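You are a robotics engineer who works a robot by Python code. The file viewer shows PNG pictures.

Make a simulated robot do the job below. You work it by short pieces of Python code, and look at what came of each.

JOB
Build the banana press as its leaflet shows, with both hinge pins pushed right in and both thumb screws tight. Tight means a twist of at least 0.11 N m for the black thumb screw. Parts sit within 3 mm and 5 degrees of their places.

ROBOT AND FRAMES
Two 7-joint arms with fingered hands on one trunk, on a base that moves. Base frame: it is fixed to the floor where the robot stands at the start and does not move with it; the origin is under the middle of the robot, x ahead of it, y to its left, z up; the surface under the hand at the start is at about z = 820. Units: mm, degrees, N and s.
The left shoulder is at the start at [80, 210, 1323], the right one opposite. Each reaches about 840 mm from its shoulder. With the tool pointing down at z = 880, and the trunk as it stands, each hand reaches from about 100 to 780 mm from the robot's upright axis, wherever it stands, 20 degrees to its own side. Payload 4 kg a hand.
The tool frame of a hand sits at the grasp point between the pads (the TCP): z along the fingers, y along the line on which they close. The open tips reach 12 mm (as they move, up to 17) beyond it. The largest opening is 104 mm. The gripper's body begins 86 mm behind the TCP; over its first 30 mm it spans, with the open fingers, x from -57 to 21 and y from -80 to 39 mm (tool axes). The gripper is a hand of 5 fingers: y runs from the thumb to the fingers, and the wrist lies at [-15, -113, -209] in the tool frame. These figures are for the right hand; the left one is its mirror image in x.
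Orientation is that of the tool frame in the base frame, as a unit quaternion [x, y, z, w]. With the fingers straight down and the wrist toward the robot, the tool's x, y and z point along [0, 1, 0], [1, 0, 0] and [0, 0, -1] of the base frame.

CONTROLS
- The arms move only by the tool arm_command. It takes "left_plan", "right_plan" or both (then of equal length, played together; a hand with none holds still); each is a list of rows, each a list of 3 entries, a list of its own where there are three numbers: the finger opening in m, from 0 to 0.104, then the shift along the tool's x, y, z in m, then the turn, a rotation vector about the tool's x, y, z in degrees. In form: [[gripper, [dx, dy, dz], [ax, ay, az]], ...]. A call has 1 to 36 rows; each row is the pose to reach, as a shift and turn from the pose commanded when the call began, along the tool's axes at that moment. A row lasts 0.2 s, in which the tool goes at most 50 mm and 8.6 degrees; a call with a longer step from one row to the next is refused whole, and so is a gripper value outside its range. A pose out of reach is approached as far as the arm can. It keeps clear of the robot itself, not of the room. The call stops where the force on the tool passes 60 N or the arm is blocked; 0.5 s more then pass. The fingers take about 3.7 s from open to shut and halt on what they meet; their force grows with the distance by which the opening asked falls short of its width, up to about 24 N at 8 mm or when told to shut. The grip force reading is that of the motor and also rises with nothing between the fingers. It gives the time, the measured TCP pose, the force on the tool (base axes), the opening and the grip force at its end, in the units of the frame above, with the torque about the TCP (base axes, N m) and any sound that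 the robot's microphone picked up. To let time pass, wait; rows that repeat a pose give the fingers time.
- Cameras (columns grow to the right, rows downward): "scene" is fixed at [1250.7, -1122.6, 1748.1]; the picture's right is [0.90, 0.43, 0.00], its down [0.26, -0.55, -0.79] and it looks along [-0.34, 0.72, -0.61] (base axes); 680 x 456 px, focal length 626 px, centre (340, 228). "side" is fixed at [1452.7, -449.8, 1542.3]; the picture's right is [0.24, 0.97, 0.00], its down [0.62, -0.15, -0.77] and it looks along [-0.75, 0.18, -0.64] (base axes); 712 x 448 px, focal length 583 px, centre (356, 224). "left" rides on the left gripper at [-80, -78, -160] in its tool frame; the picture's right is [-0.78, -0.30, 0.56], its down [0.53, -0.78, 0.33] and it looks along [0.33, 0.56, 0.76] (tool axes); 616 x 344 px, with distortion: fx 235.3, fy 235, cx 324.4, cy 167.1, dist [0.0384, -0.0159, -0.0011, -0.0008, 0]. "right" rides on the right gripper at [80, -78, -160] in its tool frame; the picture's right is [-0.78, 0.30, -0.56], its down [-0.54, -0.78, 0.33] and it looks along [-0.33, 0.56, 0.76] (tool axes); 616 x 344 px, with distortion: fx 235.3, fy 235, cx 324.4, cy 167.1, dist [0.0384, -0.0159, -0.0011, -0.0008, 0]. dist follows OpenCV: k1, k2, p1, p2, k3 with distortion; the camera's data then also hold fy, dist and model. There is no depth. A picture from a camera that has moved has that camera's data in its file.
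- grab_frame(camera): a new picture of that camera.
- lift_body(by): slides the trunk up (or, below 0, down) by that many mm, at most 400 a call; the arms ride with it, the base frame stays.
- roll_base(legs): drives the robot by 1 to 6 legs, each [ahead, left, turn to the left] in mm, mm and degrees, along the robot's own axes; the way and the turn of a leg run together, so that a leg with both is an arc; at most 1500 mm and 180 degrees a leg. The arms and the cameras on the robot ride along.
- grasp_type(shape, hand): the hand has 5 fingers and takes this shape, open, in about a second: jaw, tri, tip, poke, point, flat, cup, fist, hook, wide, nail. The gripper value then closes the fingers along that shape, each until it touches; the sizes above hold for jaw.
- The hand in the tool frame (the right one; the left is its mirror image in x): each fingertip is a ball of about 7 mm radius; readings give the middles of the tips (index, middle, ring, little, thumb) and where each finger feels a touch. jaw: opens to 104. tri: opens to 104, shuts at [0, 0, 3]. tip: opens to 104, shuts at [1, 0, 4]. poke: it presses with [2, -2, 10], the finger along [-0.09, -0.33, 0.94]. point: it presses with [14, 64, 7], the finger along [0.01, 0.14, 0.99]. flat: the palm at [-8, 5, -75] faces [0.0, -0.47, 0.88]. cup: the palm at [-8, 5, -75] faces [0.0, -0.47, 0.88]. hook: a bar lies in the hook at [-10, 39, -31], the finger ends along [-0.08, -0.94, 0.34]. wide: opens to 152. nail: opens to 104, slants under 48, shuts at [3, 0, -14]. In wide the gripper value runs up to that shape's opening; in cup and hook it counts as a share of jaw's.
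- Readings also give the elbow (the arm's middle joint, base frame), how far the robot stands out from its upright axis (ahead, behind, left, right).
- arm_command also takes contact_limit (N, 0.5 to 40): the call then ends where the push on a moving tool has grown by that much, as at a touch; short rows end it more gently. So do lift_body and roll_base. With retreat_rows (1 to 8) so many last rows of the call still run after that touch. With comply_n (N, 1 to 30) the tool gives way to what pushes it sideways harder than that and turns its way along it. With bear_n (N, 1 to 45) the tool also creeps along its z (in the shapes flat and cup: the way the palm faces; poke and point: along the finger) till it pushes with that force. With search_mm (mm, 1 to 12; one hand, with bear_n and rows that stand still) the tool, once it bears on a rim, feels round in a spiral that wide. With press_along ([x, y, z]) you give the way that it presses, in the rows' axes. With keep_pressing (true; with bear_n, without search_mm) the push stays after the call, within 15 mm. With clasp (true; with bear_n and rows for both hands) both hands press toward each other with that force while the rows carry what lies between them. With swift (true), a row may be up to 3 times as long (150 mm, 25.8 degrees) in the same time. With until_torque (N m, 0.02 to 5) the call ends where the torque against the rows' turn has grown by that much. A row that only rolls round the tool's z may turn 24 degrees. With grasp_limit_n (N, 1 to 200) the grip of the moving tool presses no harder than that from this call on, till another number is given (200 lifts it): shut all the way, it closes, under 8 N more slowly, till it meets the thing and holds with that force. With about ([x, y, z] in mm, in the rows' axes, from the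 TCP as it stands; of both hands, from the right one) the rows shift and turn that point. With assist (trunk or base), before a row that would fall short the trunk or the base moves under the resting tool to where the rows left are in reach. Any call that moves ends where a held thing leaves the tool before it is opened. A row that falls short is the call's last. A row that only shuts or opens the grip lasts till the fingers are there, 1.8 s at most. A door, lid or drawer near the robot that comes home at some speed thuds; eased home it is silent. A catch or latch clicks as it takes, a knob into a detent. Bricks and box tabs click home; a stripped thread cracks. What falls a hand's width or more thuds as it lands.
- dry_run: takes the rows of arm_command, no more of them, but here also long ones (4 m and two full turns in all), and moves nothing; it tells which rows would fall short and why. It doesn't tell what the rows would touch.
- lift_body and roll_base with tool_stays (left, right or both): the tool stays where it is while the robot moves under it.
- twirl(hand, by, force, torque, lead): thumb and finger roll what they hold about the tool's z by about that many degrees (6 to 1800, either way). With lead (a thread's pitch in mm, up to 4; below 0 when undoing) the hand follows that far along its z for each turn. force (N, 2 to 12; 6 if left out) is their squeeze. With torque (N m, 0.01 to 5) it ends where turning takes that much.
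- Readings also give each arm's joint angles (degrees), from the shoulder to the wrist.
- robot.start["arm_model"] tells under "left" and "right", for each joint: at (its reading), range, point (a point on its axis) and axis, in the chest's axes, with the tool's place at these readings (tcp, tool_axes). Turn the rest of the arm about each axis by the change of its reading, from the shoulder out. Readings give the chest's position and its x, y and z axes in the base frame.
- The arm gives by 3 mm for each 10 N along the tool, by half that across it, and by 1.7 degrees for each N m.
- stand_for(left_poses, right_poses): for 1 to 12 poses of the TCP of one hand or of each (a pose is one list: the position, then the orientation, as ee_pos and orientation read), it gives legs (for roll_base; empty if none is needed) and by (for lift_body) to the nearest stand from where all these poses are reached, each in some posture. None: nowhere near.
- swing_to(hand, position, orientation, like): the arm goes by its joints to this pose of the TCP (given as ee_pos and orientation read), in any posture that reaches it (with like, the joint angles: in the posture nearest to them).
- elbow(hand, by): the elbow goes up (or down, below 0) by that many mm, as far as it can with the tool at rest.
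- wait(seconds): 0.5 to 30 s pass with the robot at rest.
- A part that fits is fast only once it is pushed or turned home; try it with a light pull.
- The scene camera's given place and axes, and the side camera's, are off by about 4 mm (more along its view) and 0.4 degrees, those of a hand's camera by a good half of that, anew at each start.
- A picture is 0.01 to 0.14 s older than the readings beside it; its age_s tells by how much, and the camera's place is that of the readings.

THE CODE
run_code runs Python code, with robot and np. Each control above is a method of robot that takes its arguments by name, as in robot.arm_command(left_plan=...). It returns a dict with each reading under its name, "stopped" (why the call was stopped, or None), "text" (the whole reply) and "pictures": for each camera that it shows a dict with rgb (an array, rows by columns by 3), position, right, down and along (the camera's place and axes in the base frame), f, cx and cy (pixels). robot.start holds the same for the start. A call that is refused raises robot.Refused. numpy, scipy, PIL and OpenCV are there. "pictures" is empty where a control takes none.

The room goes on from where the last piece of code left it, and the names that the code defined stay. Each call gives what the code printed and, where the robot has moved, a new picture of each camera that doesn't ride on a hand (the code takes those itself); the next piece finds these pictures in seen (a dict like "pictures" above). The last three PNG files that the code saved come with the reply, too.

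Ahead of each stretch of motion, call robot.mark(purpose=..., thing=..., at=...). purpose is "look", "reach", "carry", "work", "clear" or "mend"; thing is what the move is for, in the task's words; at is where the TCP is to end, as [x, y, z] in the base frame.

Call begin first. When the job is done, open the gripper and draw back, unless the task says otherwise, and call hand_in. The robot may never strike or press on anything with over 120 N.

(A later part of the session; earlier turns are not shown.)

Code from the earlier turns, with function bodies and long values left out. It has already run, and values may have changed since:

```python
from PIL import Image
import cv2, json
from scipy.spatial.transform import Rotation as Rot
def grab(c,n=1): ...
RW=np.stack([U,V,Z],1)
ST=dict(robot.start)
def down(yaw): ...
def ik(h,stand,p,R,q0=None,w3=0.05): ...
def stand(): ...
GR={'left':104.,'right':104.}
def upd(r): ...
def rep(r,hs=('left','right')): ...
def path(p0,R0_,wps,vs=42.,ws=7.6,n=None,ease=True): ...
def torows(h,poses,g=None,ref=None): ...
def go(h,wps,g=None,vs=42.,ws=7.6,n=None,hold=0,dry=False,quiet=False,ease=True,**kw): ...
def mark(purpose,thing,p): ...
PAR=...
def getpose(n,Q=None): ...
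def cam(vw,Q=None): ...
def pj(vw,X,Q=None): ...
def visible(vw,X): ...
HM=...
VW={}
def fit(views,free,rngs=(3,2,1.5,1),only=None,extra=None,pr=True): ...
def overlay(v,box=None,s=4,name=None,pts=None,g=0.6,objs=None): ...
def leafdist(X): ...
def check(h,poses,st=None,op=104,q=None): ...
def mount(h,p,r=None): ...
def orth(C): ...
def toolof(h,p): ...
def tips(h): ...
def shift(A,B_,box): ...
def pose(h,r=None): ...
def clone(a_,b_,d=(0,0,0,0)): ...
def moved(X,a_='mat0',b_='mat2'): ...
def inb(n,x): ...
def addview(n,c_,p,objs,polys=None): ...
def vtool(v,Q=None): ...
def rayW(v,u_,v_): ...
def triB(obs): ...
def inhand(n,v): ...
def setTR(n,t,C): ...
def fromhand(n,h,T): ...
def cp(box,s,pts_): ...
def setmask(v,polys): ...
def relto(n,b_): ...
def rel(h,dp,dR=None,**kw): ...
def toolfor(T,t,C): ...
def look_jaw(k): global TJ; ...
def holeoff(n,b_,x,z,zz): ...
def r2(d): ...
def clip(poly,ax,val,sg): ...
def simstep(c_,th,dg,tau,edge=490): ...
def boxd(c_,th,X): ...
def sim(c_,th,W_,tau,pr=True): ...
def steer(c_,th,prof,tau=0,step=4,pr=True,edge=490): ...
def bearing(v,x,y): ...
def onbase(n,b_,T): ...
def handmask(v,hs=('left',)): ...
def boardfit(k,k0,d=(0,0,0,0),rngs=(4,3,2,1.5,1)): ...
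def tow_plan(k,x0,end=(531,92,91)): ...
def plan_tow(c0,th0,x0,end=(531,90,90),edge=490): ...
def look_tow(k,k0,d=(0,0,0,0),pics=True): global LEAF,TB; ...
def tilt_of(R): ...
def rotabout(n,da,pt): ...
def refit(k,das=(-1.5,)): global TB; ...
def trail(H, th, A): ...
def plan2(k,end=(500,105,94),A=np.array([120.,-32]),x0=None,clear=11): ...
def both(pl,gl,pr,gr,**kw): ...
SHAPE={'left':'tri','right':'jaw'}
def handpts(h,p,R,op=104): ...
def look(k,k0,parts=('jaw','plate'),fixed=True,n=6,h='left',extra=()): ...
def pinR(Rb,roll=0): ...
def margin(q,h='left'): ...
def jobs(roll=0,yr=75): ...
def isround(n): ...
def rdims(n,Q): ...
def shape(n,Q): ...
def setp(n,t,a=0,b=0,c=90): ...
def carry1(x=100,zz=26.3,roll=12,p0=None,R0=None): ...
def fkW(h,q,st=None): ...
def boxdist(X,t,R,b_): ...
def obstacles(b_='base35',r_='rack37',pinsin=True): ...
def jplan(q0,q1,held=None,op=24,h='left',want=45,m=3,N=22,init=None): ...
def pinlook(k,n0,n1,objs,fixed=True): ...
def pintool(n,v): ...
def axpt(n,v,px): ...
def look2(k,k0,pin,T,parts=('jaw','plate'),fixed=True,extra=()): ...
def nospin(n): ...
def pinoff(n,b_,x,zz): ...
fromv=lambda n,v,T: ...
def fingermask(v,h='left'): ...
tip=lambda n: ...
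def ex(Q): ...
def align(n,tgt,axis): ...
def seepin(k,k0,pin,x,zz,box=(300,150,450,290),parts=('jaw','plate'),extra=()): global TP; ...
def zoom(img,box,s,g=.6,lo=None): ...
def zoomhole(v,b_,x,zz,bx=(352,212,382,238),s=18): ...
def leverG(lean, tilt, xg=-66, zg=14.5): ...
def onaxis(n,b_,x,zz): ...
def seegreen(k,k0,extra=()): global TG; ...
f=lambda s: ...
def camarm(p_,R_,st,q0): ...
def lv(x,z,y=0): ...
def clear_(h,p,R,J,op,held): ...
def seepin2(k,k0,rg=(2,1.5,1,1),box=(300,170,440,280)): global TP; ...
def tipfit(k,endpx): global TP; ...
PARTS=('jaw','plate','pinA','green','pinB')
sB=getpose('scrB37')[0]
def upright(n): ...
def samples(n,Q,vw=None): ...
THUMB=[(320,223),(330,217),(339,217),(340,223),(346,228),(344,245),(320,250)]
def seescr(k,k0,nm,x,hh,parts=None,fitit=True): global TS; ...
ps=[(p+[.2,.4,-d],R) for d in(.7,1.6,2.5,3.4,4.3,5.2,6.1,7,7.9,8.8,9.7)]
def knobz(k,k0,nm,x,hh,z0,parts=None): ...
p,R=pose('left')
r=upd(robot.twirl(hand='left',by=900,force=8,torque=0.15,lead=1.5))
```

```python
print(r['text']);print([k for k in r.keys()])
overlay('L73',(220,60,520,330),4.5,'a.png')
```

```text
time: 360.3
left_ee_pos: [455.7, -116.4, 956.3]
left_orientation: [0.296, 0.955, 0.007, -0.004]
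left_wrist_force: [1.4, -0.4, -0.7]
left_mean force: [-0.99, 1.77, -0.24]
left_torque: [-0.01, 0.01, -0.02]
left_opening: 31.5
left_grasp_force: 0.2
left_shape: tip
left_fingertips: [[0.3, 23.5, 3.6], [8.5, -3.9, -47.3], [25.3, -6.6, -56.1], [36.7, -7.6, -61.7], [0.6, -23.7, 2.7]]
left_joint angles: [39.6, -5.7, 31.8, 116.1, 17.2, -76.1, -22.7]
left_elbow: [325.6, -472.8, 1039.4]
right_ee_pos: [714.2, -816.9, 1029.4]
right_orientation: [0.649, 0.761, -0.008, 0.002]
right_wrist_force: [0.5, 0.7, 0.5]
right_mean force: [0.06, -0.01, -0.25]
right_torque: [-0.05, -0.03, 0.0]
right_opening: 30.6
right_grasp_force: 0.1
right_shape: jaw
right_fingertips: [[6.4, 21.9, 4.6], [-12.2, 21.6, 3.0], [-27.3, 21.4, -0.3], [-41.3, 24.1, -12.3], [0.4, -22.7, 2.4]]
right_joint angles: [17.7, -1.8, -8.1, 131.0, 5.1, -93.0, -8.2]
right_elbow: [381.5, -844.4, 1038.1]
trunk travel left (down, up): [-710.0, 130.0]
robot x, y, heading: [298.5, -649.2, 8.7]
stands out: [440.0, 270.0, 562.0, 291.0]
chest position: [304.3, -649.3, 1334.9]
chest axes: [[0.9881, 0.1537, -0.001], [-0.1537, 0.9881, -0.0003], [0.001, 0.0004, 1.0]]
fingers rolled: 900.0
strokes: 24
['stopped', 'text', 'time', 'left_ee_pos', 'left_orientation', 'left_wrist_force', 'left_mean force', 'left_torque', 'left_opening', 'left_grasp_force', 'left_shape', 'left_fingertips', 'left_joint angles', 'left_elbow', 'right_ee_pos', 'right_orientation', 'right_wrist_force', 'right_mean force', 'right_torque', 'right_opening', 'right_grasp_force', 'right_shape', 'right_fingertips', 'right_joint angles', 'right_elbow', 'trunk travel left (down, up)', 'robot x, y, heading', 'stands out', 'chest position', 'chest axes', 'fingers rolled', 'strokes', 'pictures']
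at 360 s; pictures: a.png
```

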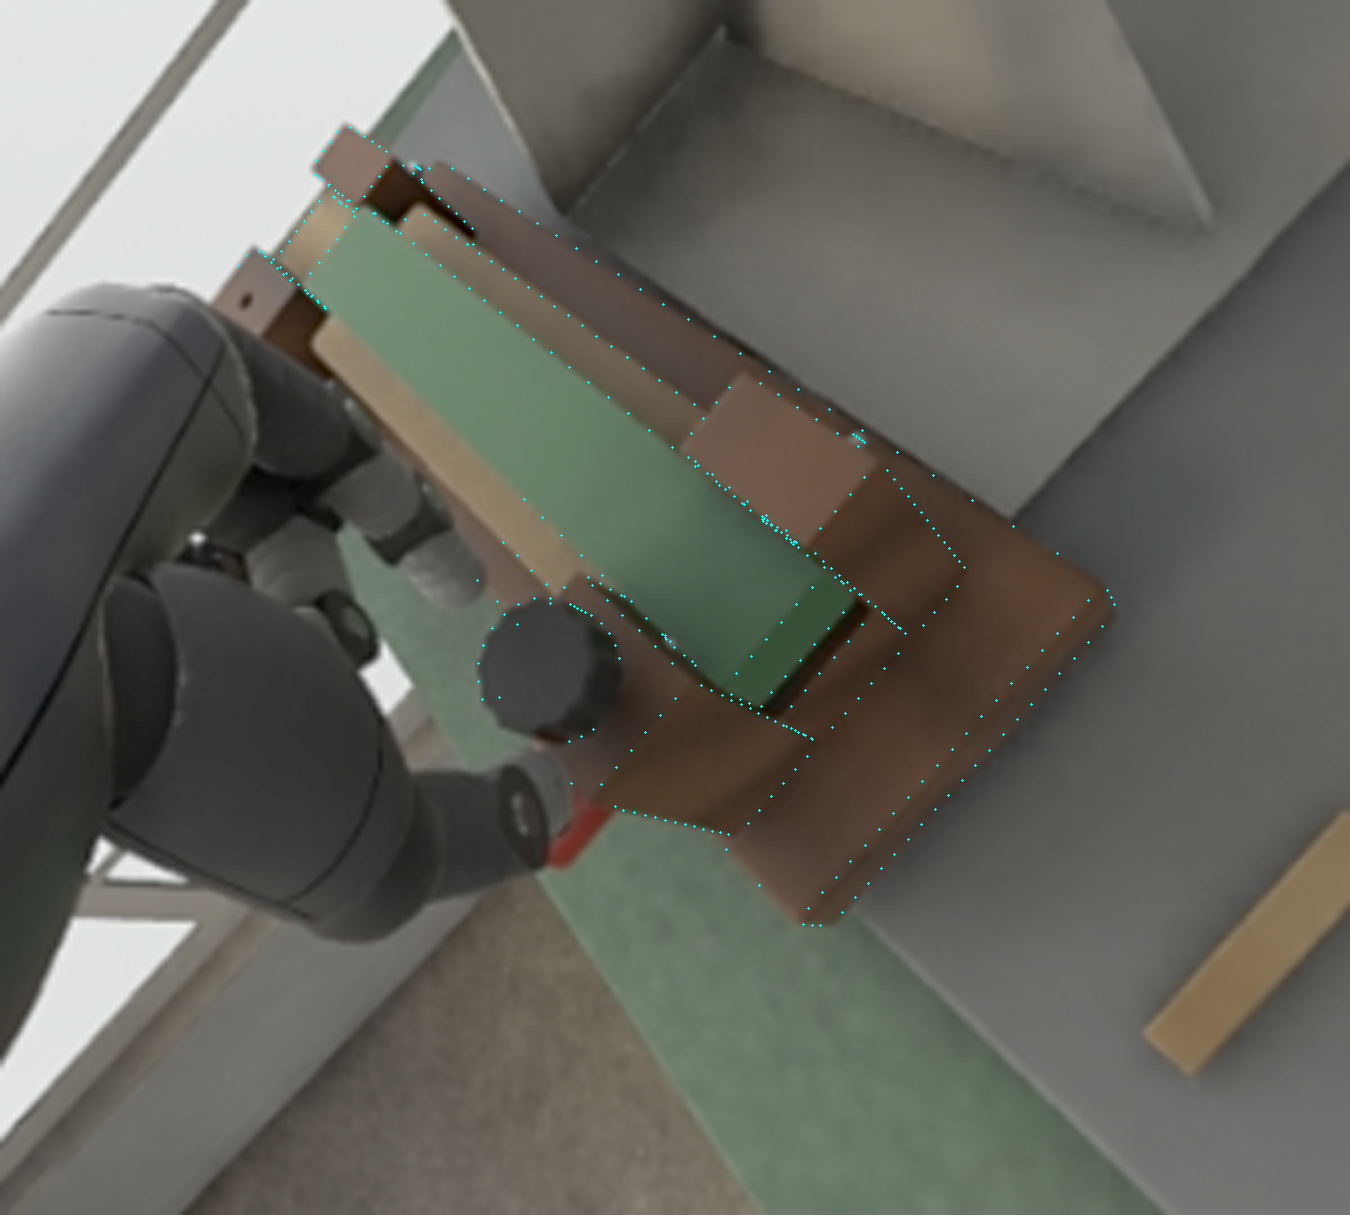

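```python
sk=getpose('scrA73')[0];dv=vtool('L73')[0]-pose('left')[0];print(dv.round(2))
Rt=down(84);pg=sk+[0,0,7.6]-dv+Rt@[0,-.6,0]
mark('mend','first thumb screw',pg)
r=upd(robot.grasp_type(shape='tri',hand='left'));SHAPE['left']='tri';print(r['stopped'],ST['left_opening'])
r=go('left',[(pg,Rt)],g=34,vs=2.5,ws=1.6,hold=2)
vs=knobz(74,73,'scrA',-100,'ht',8.1);print(ST['left_fingertips'])
```

```text
[ 0.26 -0.2  -0.64]
None 97.1
stopped: None t 363.8
left [479.7   9.5 952.9] y [ 0.109  0.994 -0.007] z [-0.003 -0.006 -1.   ] 
  F [ 0.6 -0.2 -1. ] T [-0.01 -0.04  0.03] open 35.1 gf 0.0 
  q [37.0, -9.3, 26.0, 118.6, 6.0, -73.4, -2.9] elb [ 432.8 -373.7 1041.5]
  > left_mean force: [-0.18, 0.29, -0.42]
  > right_mean force: [0.27, 0.27, -0.15]
  > left joints allow a turn about the tool's z of: [70.0, -90.0]
  stand [ 470.6 -537.6   25.2 1334.9]
base74.u=505.25(0.23) base74.v=111.07(0.11) base74.a=92.61(0.09)
[('L74', 'base74', 253, 0.25), ('SC74', 'base74', 229, 0.25), ('SD74', 'base74', 306, 0.24)]
knob [ 0.02 -0.06  8.29]
scrA74 origin in tool [0.01 1.06 7.4 ] axis tilt x,y deg [-0.23  0.34] tip [-0.09  1.2  31.9 ]
[[-9.7, 24.1, 4.1], [8.2, 24.0, 3.4], [25.3, -6.6, -56.1], [36.3, -7.5, -62.5], [0.2, -25.2, 2.5]]
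at 364 s; pictures: scene, side, b.png, a.png
```

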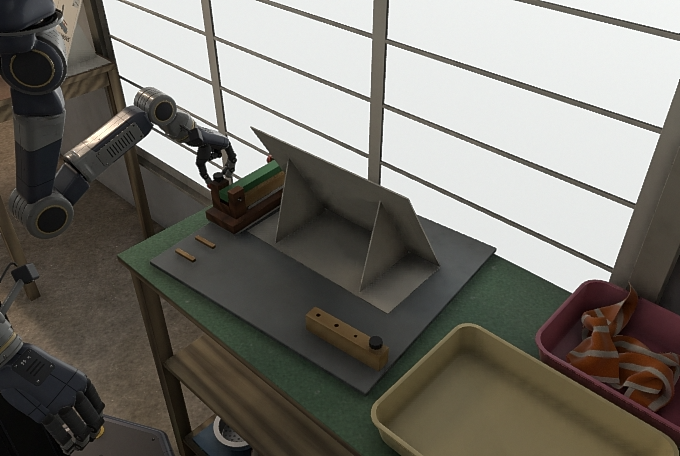

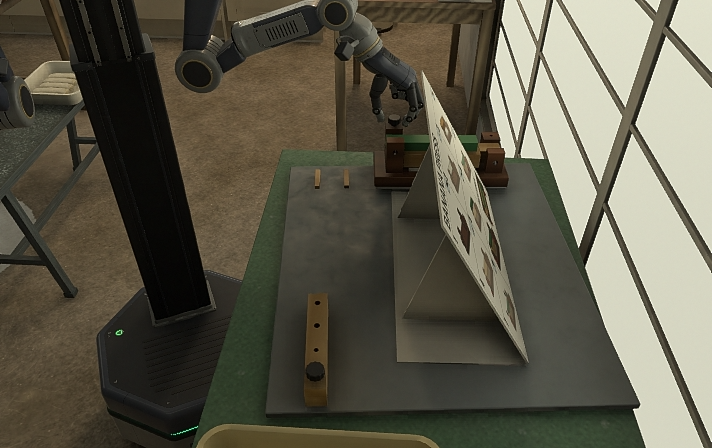

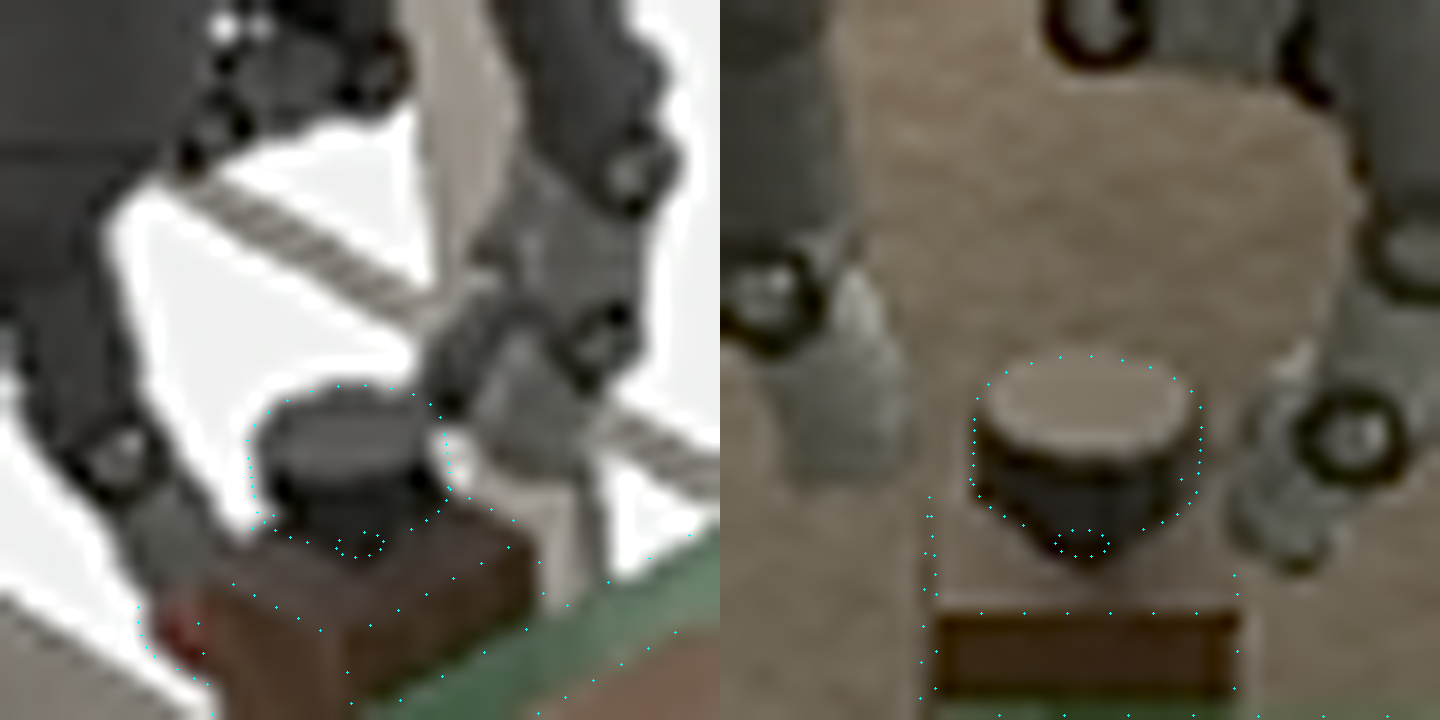

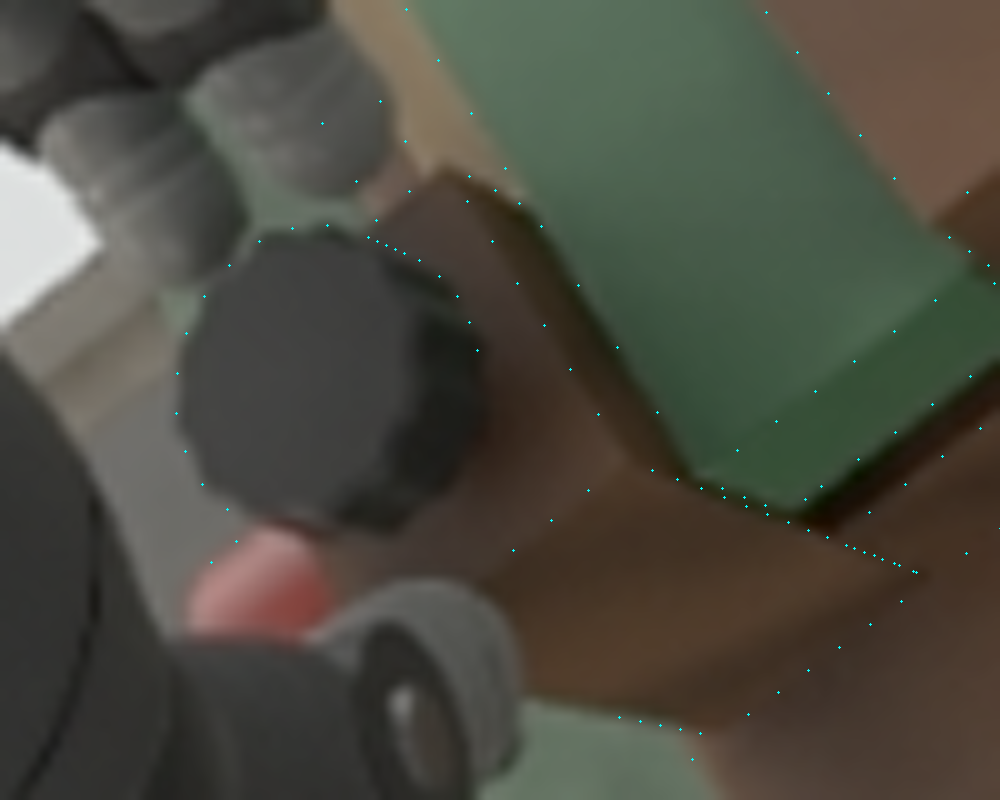

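```python
def knurl(v,n,pr=True):
    vw=VW[v];t=getpose(n)[0];o=RW.T@cam(vw)['position'];a0=np.arctan2(*(o-t)[1::-1]);an=a0+np.radians(np.arange(95,266,2.));rs=np.arange(10,15.6,.1)
    X=t+np.stack([rs[None]*np.cos(an)[:,None],rs[None]*np.sin(an)[:,None],np.full((len(an),len(rs)),PAR['sh'])],-1);uv=pj(vw,X.reshape(-1,3)).reshape(len(an),len(rs),2).astype(np.float32)
    pf=cv2.remap(vw['g'].astype(np.float32),uv[...,0],uv[...,1],cv2.INTER_CUBIC);g=np.linalg.norm(pf[:,8:]-pf[:,:-8],axis=2);re=rs[4:-4][g.argmax(1)];wt=np.clip(g.max(1)/15,0,1)**2;out=[]
    for N in(8,9,10,12,14,16):
        A=np.c_[np.cos(N*an),np.sin(N*an),np.ones(len(an)),np.cos(an),np.sin(an)];c=np.linalg.lstsq(A*wt[:,None],re*wt,rcond=None)[0];out.append((N,round(float(np.hypot(*c[:2])),2),round(float(np.degrees(np.arctan2(c[1],c[0]))/N%(360/N)),1)))
    if pr: print(v,out)
for k in(72,73,74): knurl(f'L{k}',f'scrA{k}')
knurl('L64','scrA37');knurl('L64','scrB37')
mark('work','first thumb screw',pose('left')[0])
r=go('left',[pose('left')],g=10,hold=1,grasp_limit_n=22)
def wturn(deg,step=1.5,tq=.14,ab=(0,.8,0)):
    p,R=pose('left');n=int(round(deg/step))
    r=upd(robot.arm_command(left_plan=[[GR['left']/1000,[0,0,0],[0,0,step*(i+1)]] for i in range(n)],until_torque=tq,about=list(ab)));rep(r,('left',))
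    p2,R2=pose('left');print('turned',np.degrees(Rot.from_matrix(R.T@R2).as_rotvec()).round(1),(p2-p).round(1),ST['left_fingertips']);return r
r=wturn(45)
vs=knobz(75,74,'scrA',-100,'ht',8.1);knurl('L75','scrA75')
```

```text
L72 [(8, 0.12, 16.6), (9, 0.15, 25.7), (10, 0.01, 30.3), (12, 0.32, 4.3), (14, 0.18, 22.1), (16, 0.08, 6.0)]
L73 [(8, 0.27, 37.0), (9, 0.32, 0.7), (10, 0.18, 5.0), (12, 0.41, 14.1), (14, 0.1, 11.1), (16, 0.15, 17.3)]
L74 [(8, 0.13, 2.6), (9, 0.09, 5.6), (10, 0.09, 17.1), (12, 0.21, 17.2), (14, 0.1, 9.4), (16, 0.04, 16.8)]
L64 [(8, 0.03, 42.4), (9, 0.05, 23.6), (10, 0.03, 30.3), (12, 0.3, 3.1), (14, 0.06, 19.1), (16, 0.03, 18.3)]
L64 [(8, 0.01, 23.3), (9, 0.05, 36.9), (10, 0.02, 25.1), (12, 0.36, 4.0), (14, 0.08, 14.0), (16, 0.05, 11.9)]
stopped: None t 365.3
left [479.8   9.  952.5] y [ 0.11   0.994 -0.007] z [-0.002 -0.007 -1.   ] 
  F [ 0.7 -1.8 -0.1] T [ 0.01  0.   -0.04] open 19.3 gf 22.2 
  q [37.0, -9.4, 26.1, 118.5, 6.0, -73.4, -2.9] elb [ 435.7 -375.8 1044.3]
  > left_mean force: [-0.37, -0.84, 0.04]
  > left_touch: [[-6.4, 12.4, 3.2], [7.0, 10.8, 3.2], -, -, [-0.4, -11.0, 2.6]]
  > right_mean force: [-0.22, 0.0, 0.2]
  > left joints allow a turn about the tool's z of: [70.0, -90.0]
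  stand [ 470.6 -537.6   25.2 1334.9]
stopped: stopped in row 9 (left hand): the torque grew by the amount asked; the commanded pose is now the measured one t 368.0
left [478.4   8.8 952.6] y [ 0.307  0.952 -0.003] z [-0.001 -0.002 -1.   ] 
  F [-1.5  0.1  0.1] T [0.   0.02 0.19] open 18.1 gf 22.4 
  q [38.5, -7.5, 30.8, 116.9, 16.8, -75.8, -20.1] elb [ 444.1 -368.6 1038.9]
  > left_touch: [[-6.6, 11.3, 4.1], [5.8, 10.6, 2.9], -, -, [-1.0, -9.0, 2.9]]
  > left joints allow a turn about the tool's z of: [60.0, -100.0]
  > stopped in row 9 (left hand): the torque grew by the amount asked; the commanded pose is now the measured one
  stand [ 470.6 -537.6   25.2 1334.9]
turned [-0.3 -0.  11.6] [-1.4 -0.2  0.1] [[-9.3, 16.0, 3.6], [9.9, 14.0, 3.6], [25.2, -4.9, -66.2], [37.4, -4.3, -70.5], [-1.9, -15.1, 2.5]]
base75.u=505.25(0.23) base75.v=111.09(0.12) base75.a=92.57(0.09)
[('L75', 'base75', 185, 0.23), ('SC75', 'base75', 232, 0.24), ('SD75', 'base75', 299, 0.24)]
knob [-0.11 -0.17  8.06]
scrA75 origin in tool [-0.29  1.9   7.46] axis tilt x,y deg [-0.08  0.26] tip [-0.32  2.01 31.96]
L75 [(8, 0.1, 11.4), (9, 0.18, 3.3), (10, 0.33, 19.2), (12, 0.31, 14.1), (14, 0.15, 15.6), (16, 0.13, 17.3)]
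at 368 s; pictures: scene, side, b.png, a.png
```

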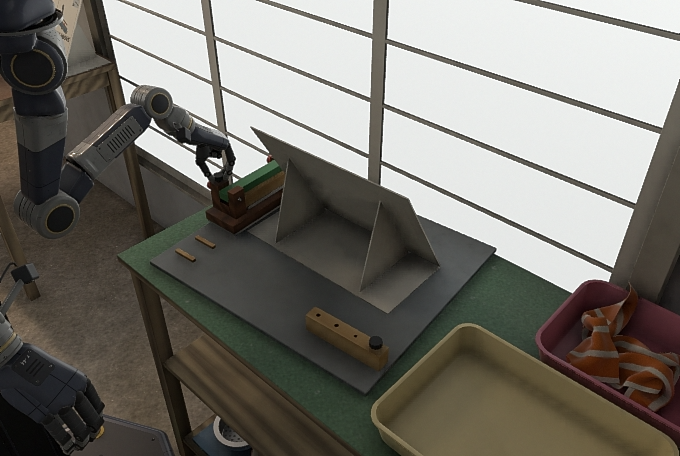

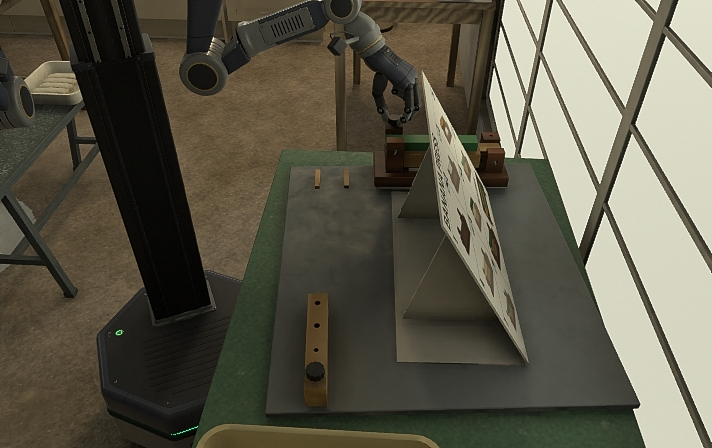

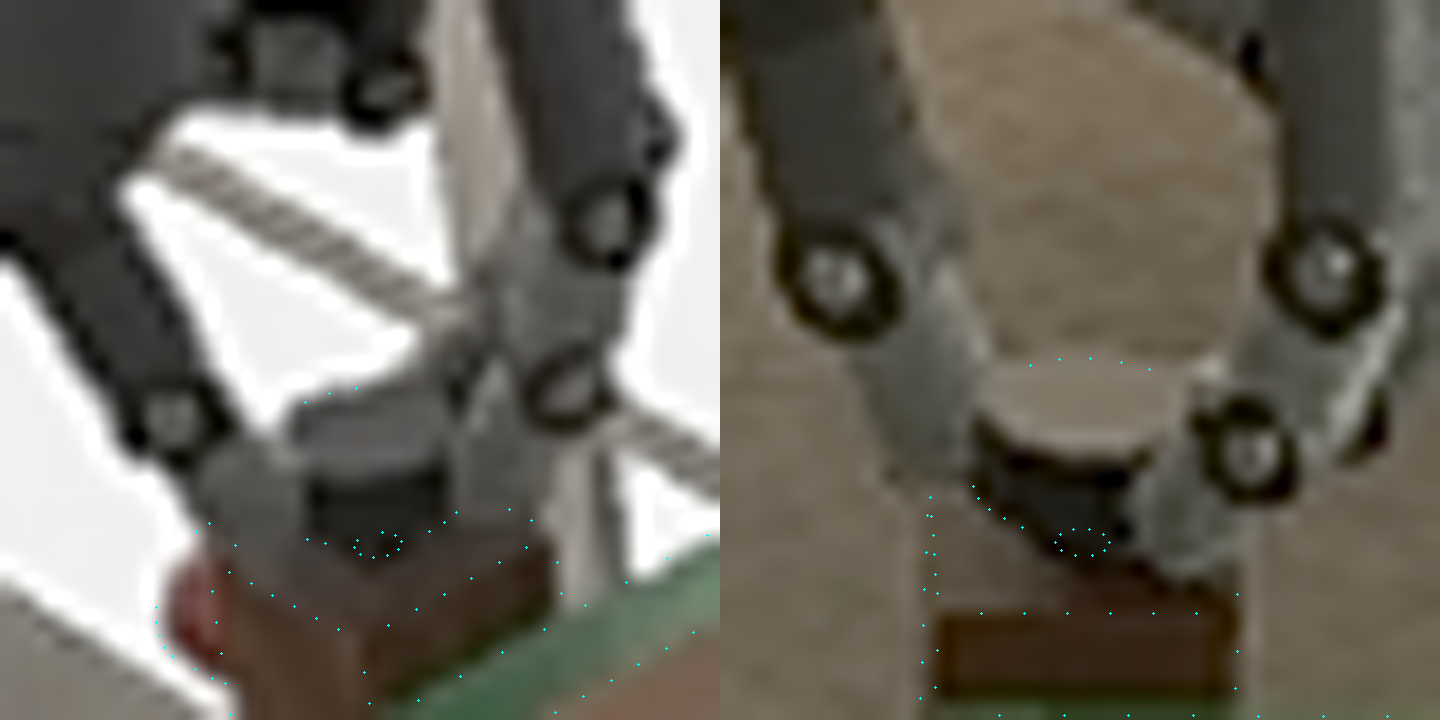

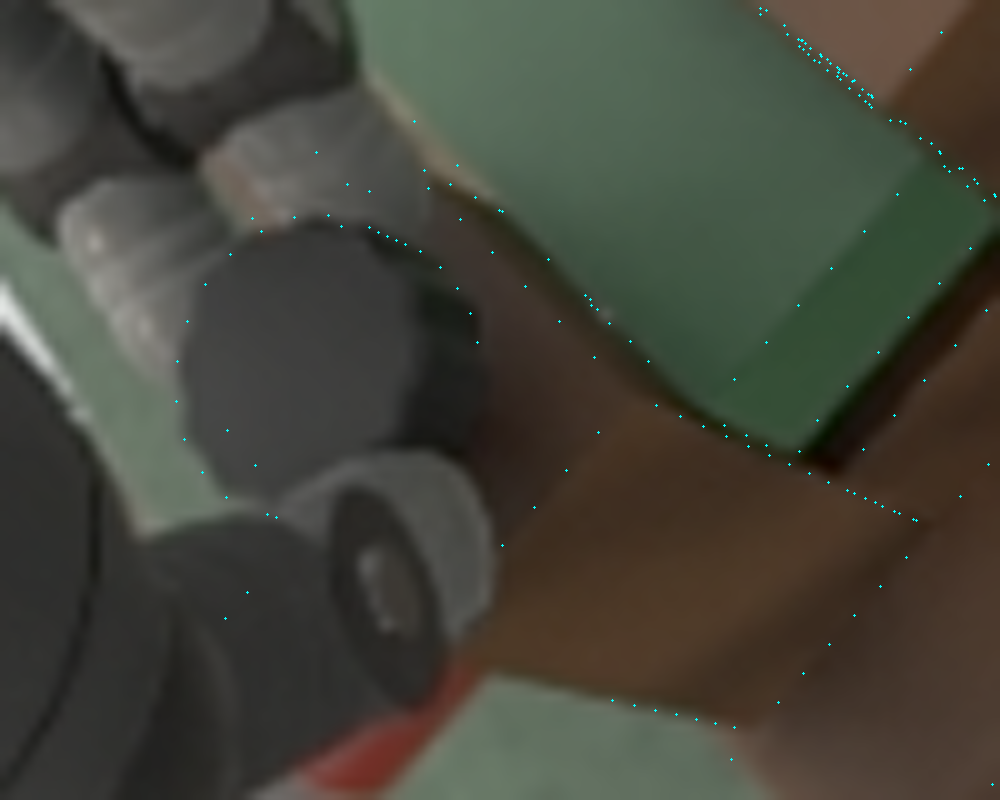

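```python
p,R=pose('left');mark('clear','first thumb screw',p+[6,-10,36])
ps=[(p,R)]+path(p,R,[(p+[0,0,16],R),(p+[6,-10,36],R)],vs=16)
r=upd(robot.arm_command(left_plan=torows('left',ps,[36]+[60]*(len(ps)-1)),grasp_limit_n=200));GR['left']=60;rep(r,('left',))
vs=knobz(76,75,'scrA',-100,'ht',8.1);knurl('L76','scrA76')
RsB=down(48);pre=sB+[0,0,36];p,R=pose('left')
wl=[(np.array([610,-80,1003.]),down(68)),(np.array([820,-105,990.]),down(58)),(sB+[-55,-4,72],down(50)),(pre,RsB)]
pl=path(p,R,wl);q=ST['left_joint angles'];cs=[]
for p_,R_ in pl:
    q,e,J=ik('left',stand(),p_,R_,q);cs.append(np.r_[e,margin(q),clear_('left',p_,R_,J,90,None)])
print(np.max(cs,0)[0],np.min(cs,0).round()[1:]);go('left',wl+[(sB+[0,0,7],RsB)],dry=True);print(ik('left',stand(),sB+[0,0,7.6],RsB,q)[:2])
```

```text
stopped: None t 370.2
left [486.   -1.5 988.9] y [ 0.311  0.95  -0.003] z [-0.003 -0.002 -1.   ] 
  F [ 0.2 -0.6  0.1] T [0. 0. 0.] open 59.6 gf 0.1 
  q [38.0, -5.1, 30.9, 123.4, 15.4, -84.1, -18.3] elb [ 443.9 -353.9 1035.7]
  > left joints allow a turn about the tool's z of: [50.0, -90.0]
  stand [ 470.6 -537.6   25.2 1334.9]
base76.u=505.30(0.22) base76.v=111.11(0.11) base76.a=92.53(0.09)
[('L76', 'base76', 185, 0.25), ('SC76', 'base76', 233, 0.23), ('SD76', 'base76', 315, 0.22)]
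knob [-0.14 -0.    8.07]
scrA76 origin in tool [ 9.57  8.96 44.03] axis tilt x,y deg [-0.16  0.19] tip [ 9.5   9.05 68.53]
L76 [(8, 0.22, 34.9), (9, 0.24, 39.3), (10, 0.02, 4.8), (12, 0.24, 11.7), (14, 0.18, 5.5), (16, 0.17, 11.6)]
0.0 [ 14.  45.  83.  64. 116.  44.  24.  38.  69.  81.]
17 rows every row is in reach
left fingertips at the last pose, as now bent (base frame): [[1010.0, -374.0, 883.0], [1001.0, -359.0, 883.0], [955.0, -368.0, 942.0], [948.0, -359.0, 949.0], [942.0, -406.0, 884.0]]
(array([ -8.,  52.,  -5.,  26., -22., -49.,  45.]), 0.0)
at 370 s; pictures: scene, side, b.png, a.png
```

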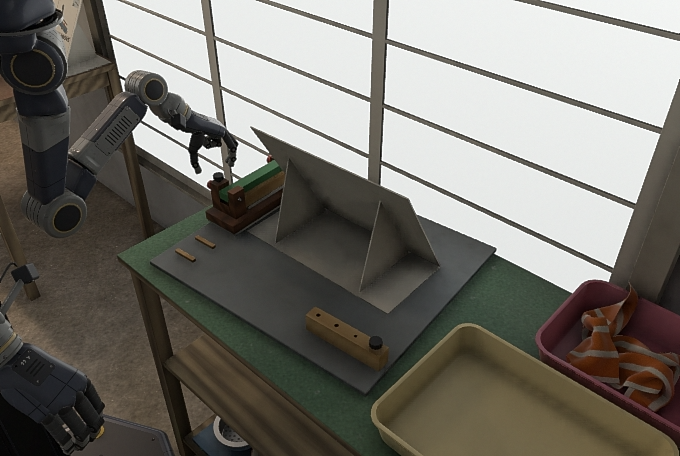

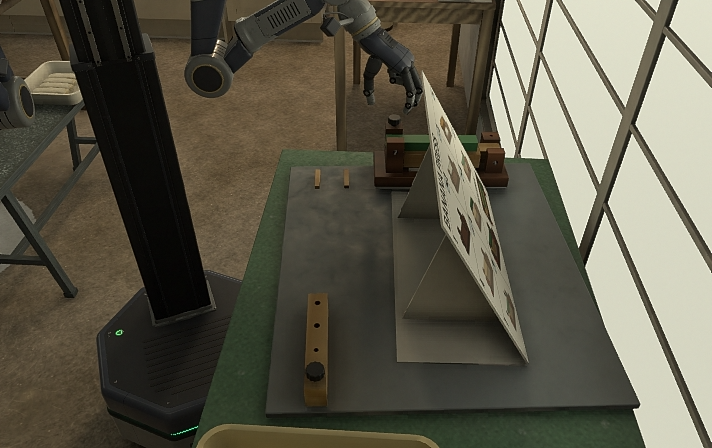

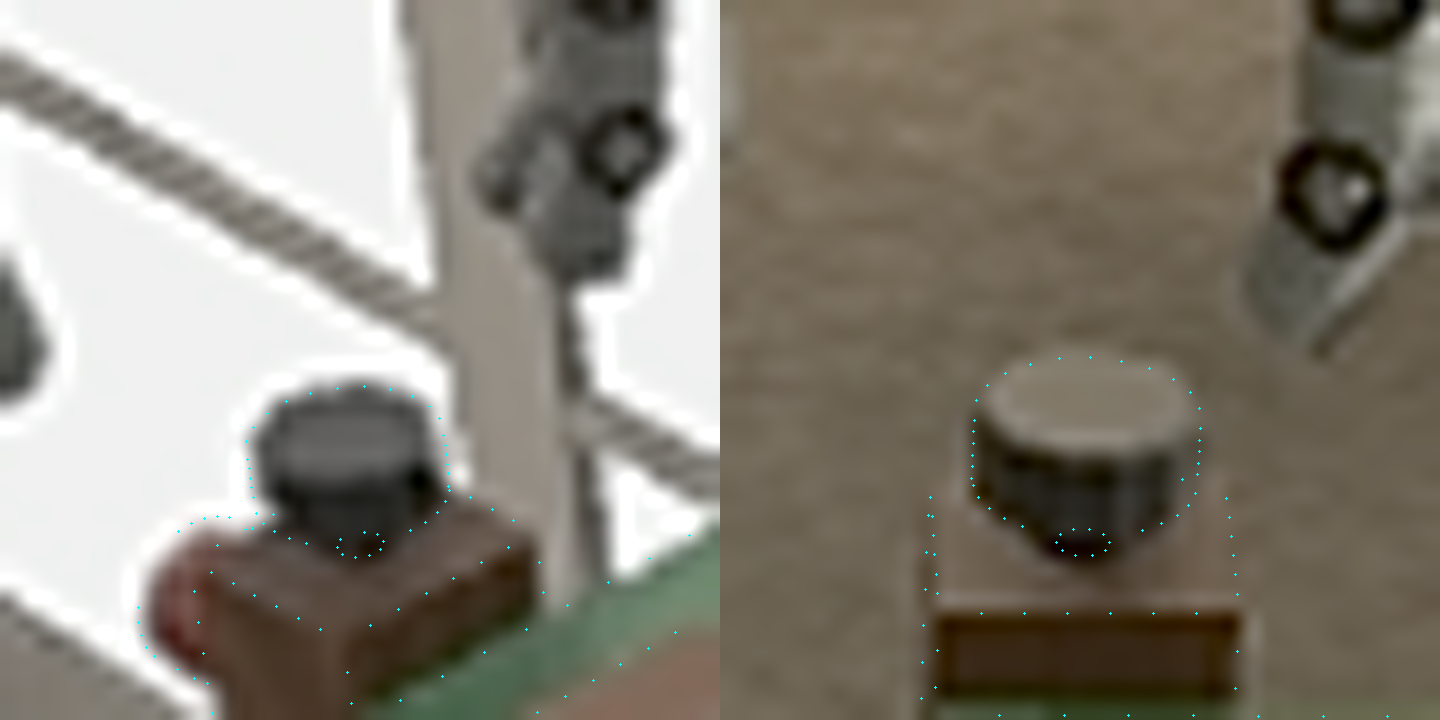

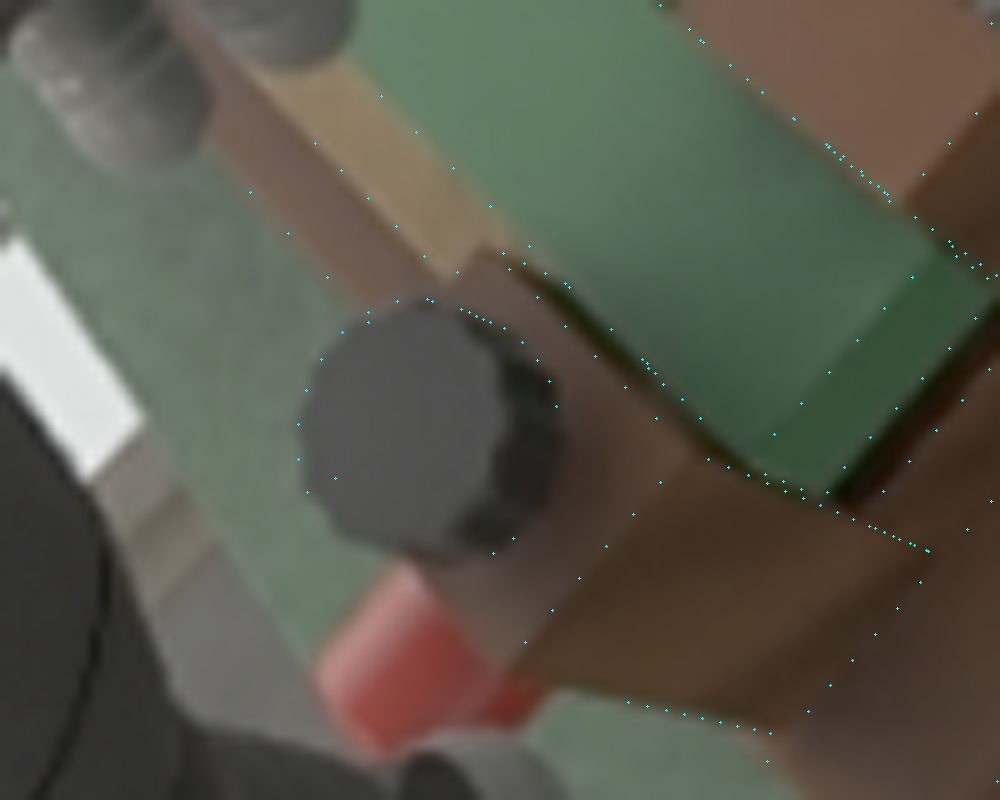

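```python
print(pose('left'), stand())
print([ (np.round(p,1)) for p,R in wl], pre, sB)
```

```text
(array([485.96407939,  -1.47955271, 988.88931118]), array([[-0.95031856,  0.31126446, -0.00301077],
       [ 0.31127121,  0.95031879, -0.00210755],
       [ 0.00220519, -0.00294001, -0.99999325]])) (np.float64(470.5620511054718), np.float64(-537.5913095088232), 25.2, 1334.9)
[array([ 610.,  -80., 1003.]), array([ 820., -105.,  990.]), array([989.5, -99.5, 951. ]), array([1044.5,  -95.5,  915. ])] [1044.50117415  -95.544236    915.04895153] [1044.50117415  -95.544236    879.04895153]
at 370 s; pictures: none, as the robot has not moved
```

```python
mark('reach','second thumb screw',sB+[0,0,7.6])
r=upd(robot.grasp_type(shape='tip',hand='left'));SHAPE['left']='tip';rep(r,('left',))
r=go('left',wl,g=38)
print(r['stopped'])
vs=pinlook(77,'scrB37','scrB77',['rack37','mat37'])
for v in vs[1:]: fingermask(v)
overlay('L77',(200,100,480,330),4,'a.png')
```

```text
stopped: None t 371.1
left [486.   -1.4 988.5] y [ 0.311  0.95  -0.004] z [-0.002 -0.004 -1.   ] 
  F [0.  0.3 0. ] T [-0.   -0.02  0.  ] open 96.8 gf 0.0 
  q [38.1, -5.1, 30.9, 123.3, 15.4, -84.1, -18.3] elb [ 443.9 -353.9 1035.7]
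  stand [ 470.6 -537.6   25.2 1334.9]
stopped: None t 375.7
left [1043.1  -92.9  916.7] y [ 0.669  0.743 -0.   ] z [-0.001  0.    -1.   ] 
  F [-0.3 -0.3 -0.1] T [-0.01 -0.01 -0.01] open 37.8 gf 0.1 
  q [-5.1, 50.2, -12.0, 36.6, -15.1, -56.9, 43.1] elb [ 659.2 -235.1 1128.9]
  > left joints allow a turn about the tool's z of: [70.0, -30.0]
  stand [ 470.6 -537.6   25.2 1334.9]
None
at 376 s; pictures: scene, side, a.png
```

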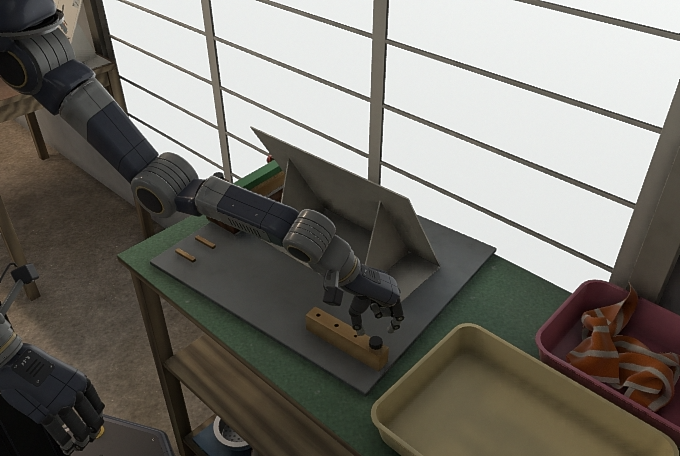

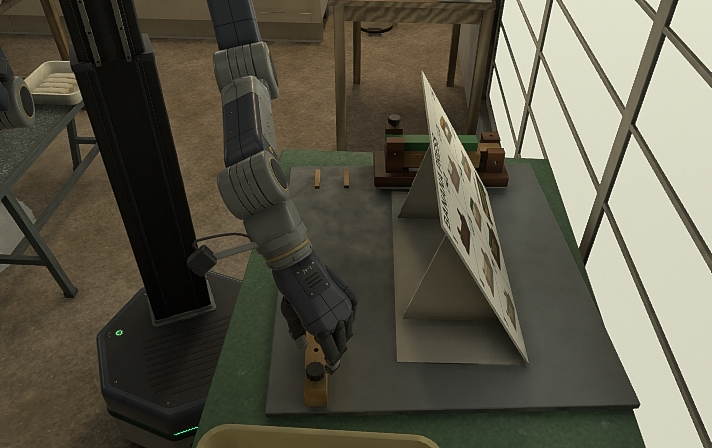

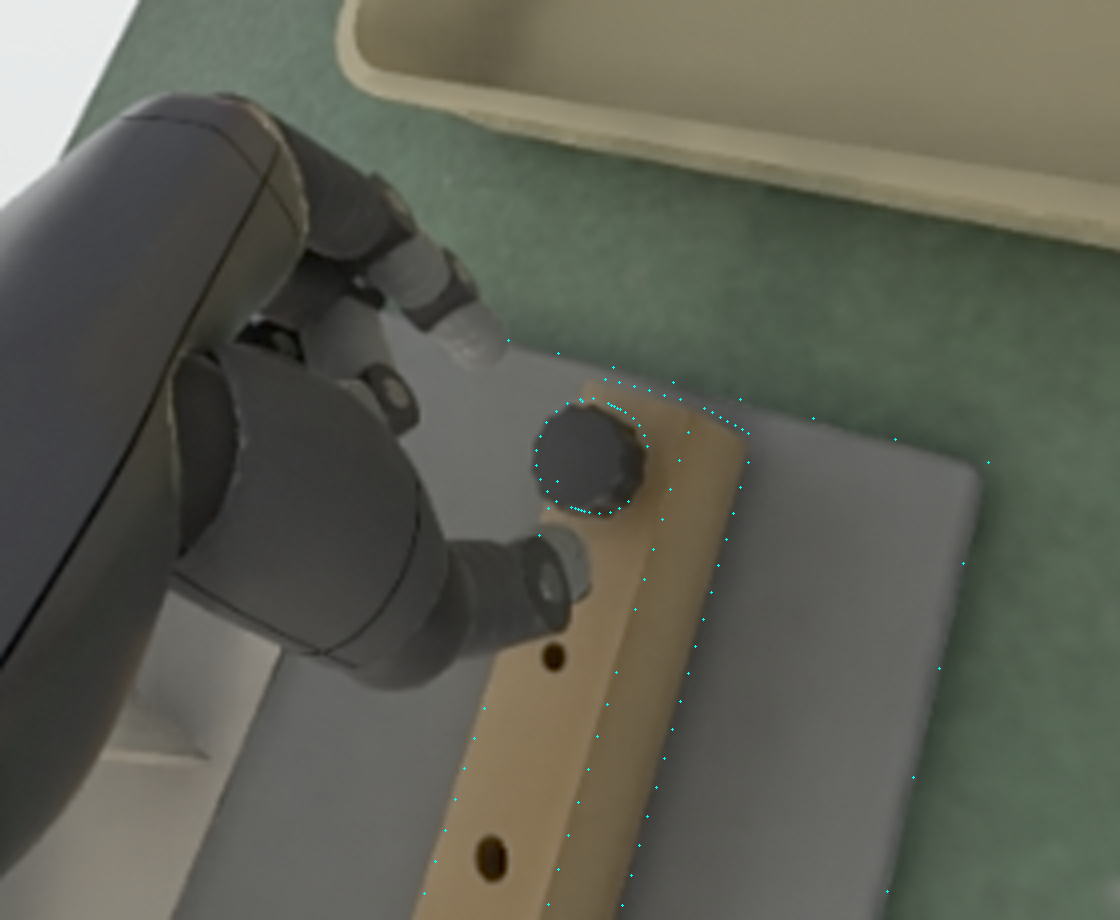

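```python
setmask('L77',HM['left']+[THUMB])
fit(['L77'],['L77:uvzabc'],rngs=(3,2,1.5,1),only=['rack37','mat37'])
fit(vs,['scrB77:uvz','L77:uvzabc'],rngs=(2,1.5,1),only=['rack37','mat37','scrB77'])
print(getpose('scrB77')[0],getpose('scrB37')[0],vtool('L77')[0],pose('left')[0])
o,a=pintool('scrB77','L77')
overlay('L77',(280,160,420,280),8,'a.png')
print(ST['left_fingertips'])
```

```text
[('L77', 'rack37', 52, 0.1), ('L77', 'mat37', 17, 0.37)]
scrB77.u=1044.18(0.24) scrB77.v=-95.37(0.20) scrB77.z=878.76(0.42)
[('L77', 'rack37', 53, 0.12), ('L77', 'mat37', 17, 0.34), ('L77', 'scrB77', 21, 0.2), ('SC77', 'rack37', 103, 0.12), ('SC77', 'mat37', 100, 0.31), ('SC77', 'scrB77', 31, 0.13), ('SD77', 'rack37', 66, 0.25), ('SD77', 'mat37', 130, 0.12), ('SD77', 'scrB77', 29, 0.15)]
[1044.17886752  -95.37396816  878.76081795] [1044.50117415  -95.544236    879.04895153] [1043.46113861  -94.58977141  916.62810582] [1043.08266299  -92.93964029  916.65998491]
scrB77 origin in tool [-1.04 -0.07 37.87] axis tilt x,y deg [0.03 0.05] tip [-1.02 -0.05 62.37]
[[0.0, 26.7, 4.4], [9.4, -3.9, -46.8], [25.1, -7.7, -55.4], [36.0, -7.8, -61.8], [0.6, -27.2, 2.2]]
at 376 s; pictures: a.png
```

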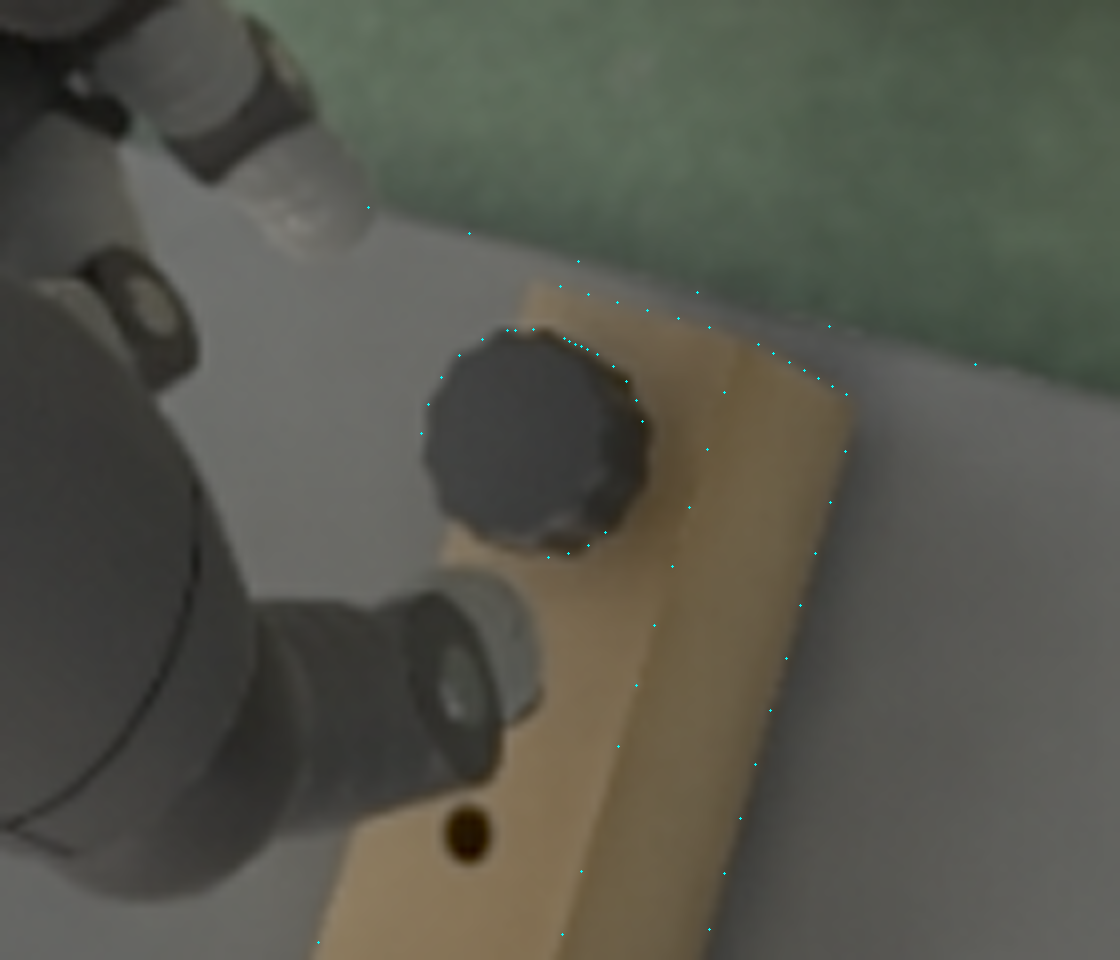

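```python
p,R=pose('left');tgt=p+R@np.array([o[0]-.2,o[1],o[2]-7.6])+[1.2,0,0]
go('left',[(tgt,R)],g=34,vs=12,dry=True)
r=go('left',[(tgt,R)],g=34,vs=12)
vs=pinlook(78,'scrB77','scrB78',['rack37','mat37'],False)
setmask('L78',HM['left']+[THUMB])
fit(['L78'],['L78:uvzabc'],rngs=(3,2,1.5,1),only=['rack37','mat37','scrB78'])
o,a=pintool('scrB78','L78');print(vtool('L78')[0],tgt)
overlay('L78',(280,150,420,270),8,'a.png')
print(ST['left_fingertips'])
```

```text
4 rows every row is in reach
left fingertips at the last pose, as now bent (base frame): [[998.0, -374.0, 881.0], [967.0, -382.0, 932.0], [957.0, -370.0, 940.0], [950.0, -361.0, 947.0], [953.0, -402.0, 882.0]]
stopped: None t 377.0
left [1045.1  -94.1  885.1] y [ 0.668  0.744 -0.001] z [-0.001 -0.001 -1.   ] 
  F [-1.1 -0.1 -0.1] T [0.02 0.01 0.  ] open 36.6 gf 0.1 
  q [-5.9, 51.2, -12.4, 28.9, -16.4, -50.8, 46.3] elb [ 665.5 -234.7 1132.3]
  > left joints allow a turn about the tool's z of: [60.0, -20.0]
  stand [ 470.6 -537.6   25.2 1334.9]

[('L78', 'rack37', 48, 0.12), ('L78', 'mat37', 24, 0.51), ('L78', 'scrB78', 20, 0.22)]
scrB78 origin in tool [ 1.39 -0.63  6.26] axis tilt x,y deg [0.01 0.18] tip [ 1.39 -0.55 30.76]
[1045.64263422  -95.81874238  885.01505902] [1045.13734695  -93.8180181   886.39149896]
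[[0.5, 23.1, 3.8], [9.4, -3.9, -46.8], [25.1, -7.7, -55.4], [37.8, -8.5, -61.0], [0.2, -24.8, 3.3]]
at 377 s; pictures: scene, side, a.png
```

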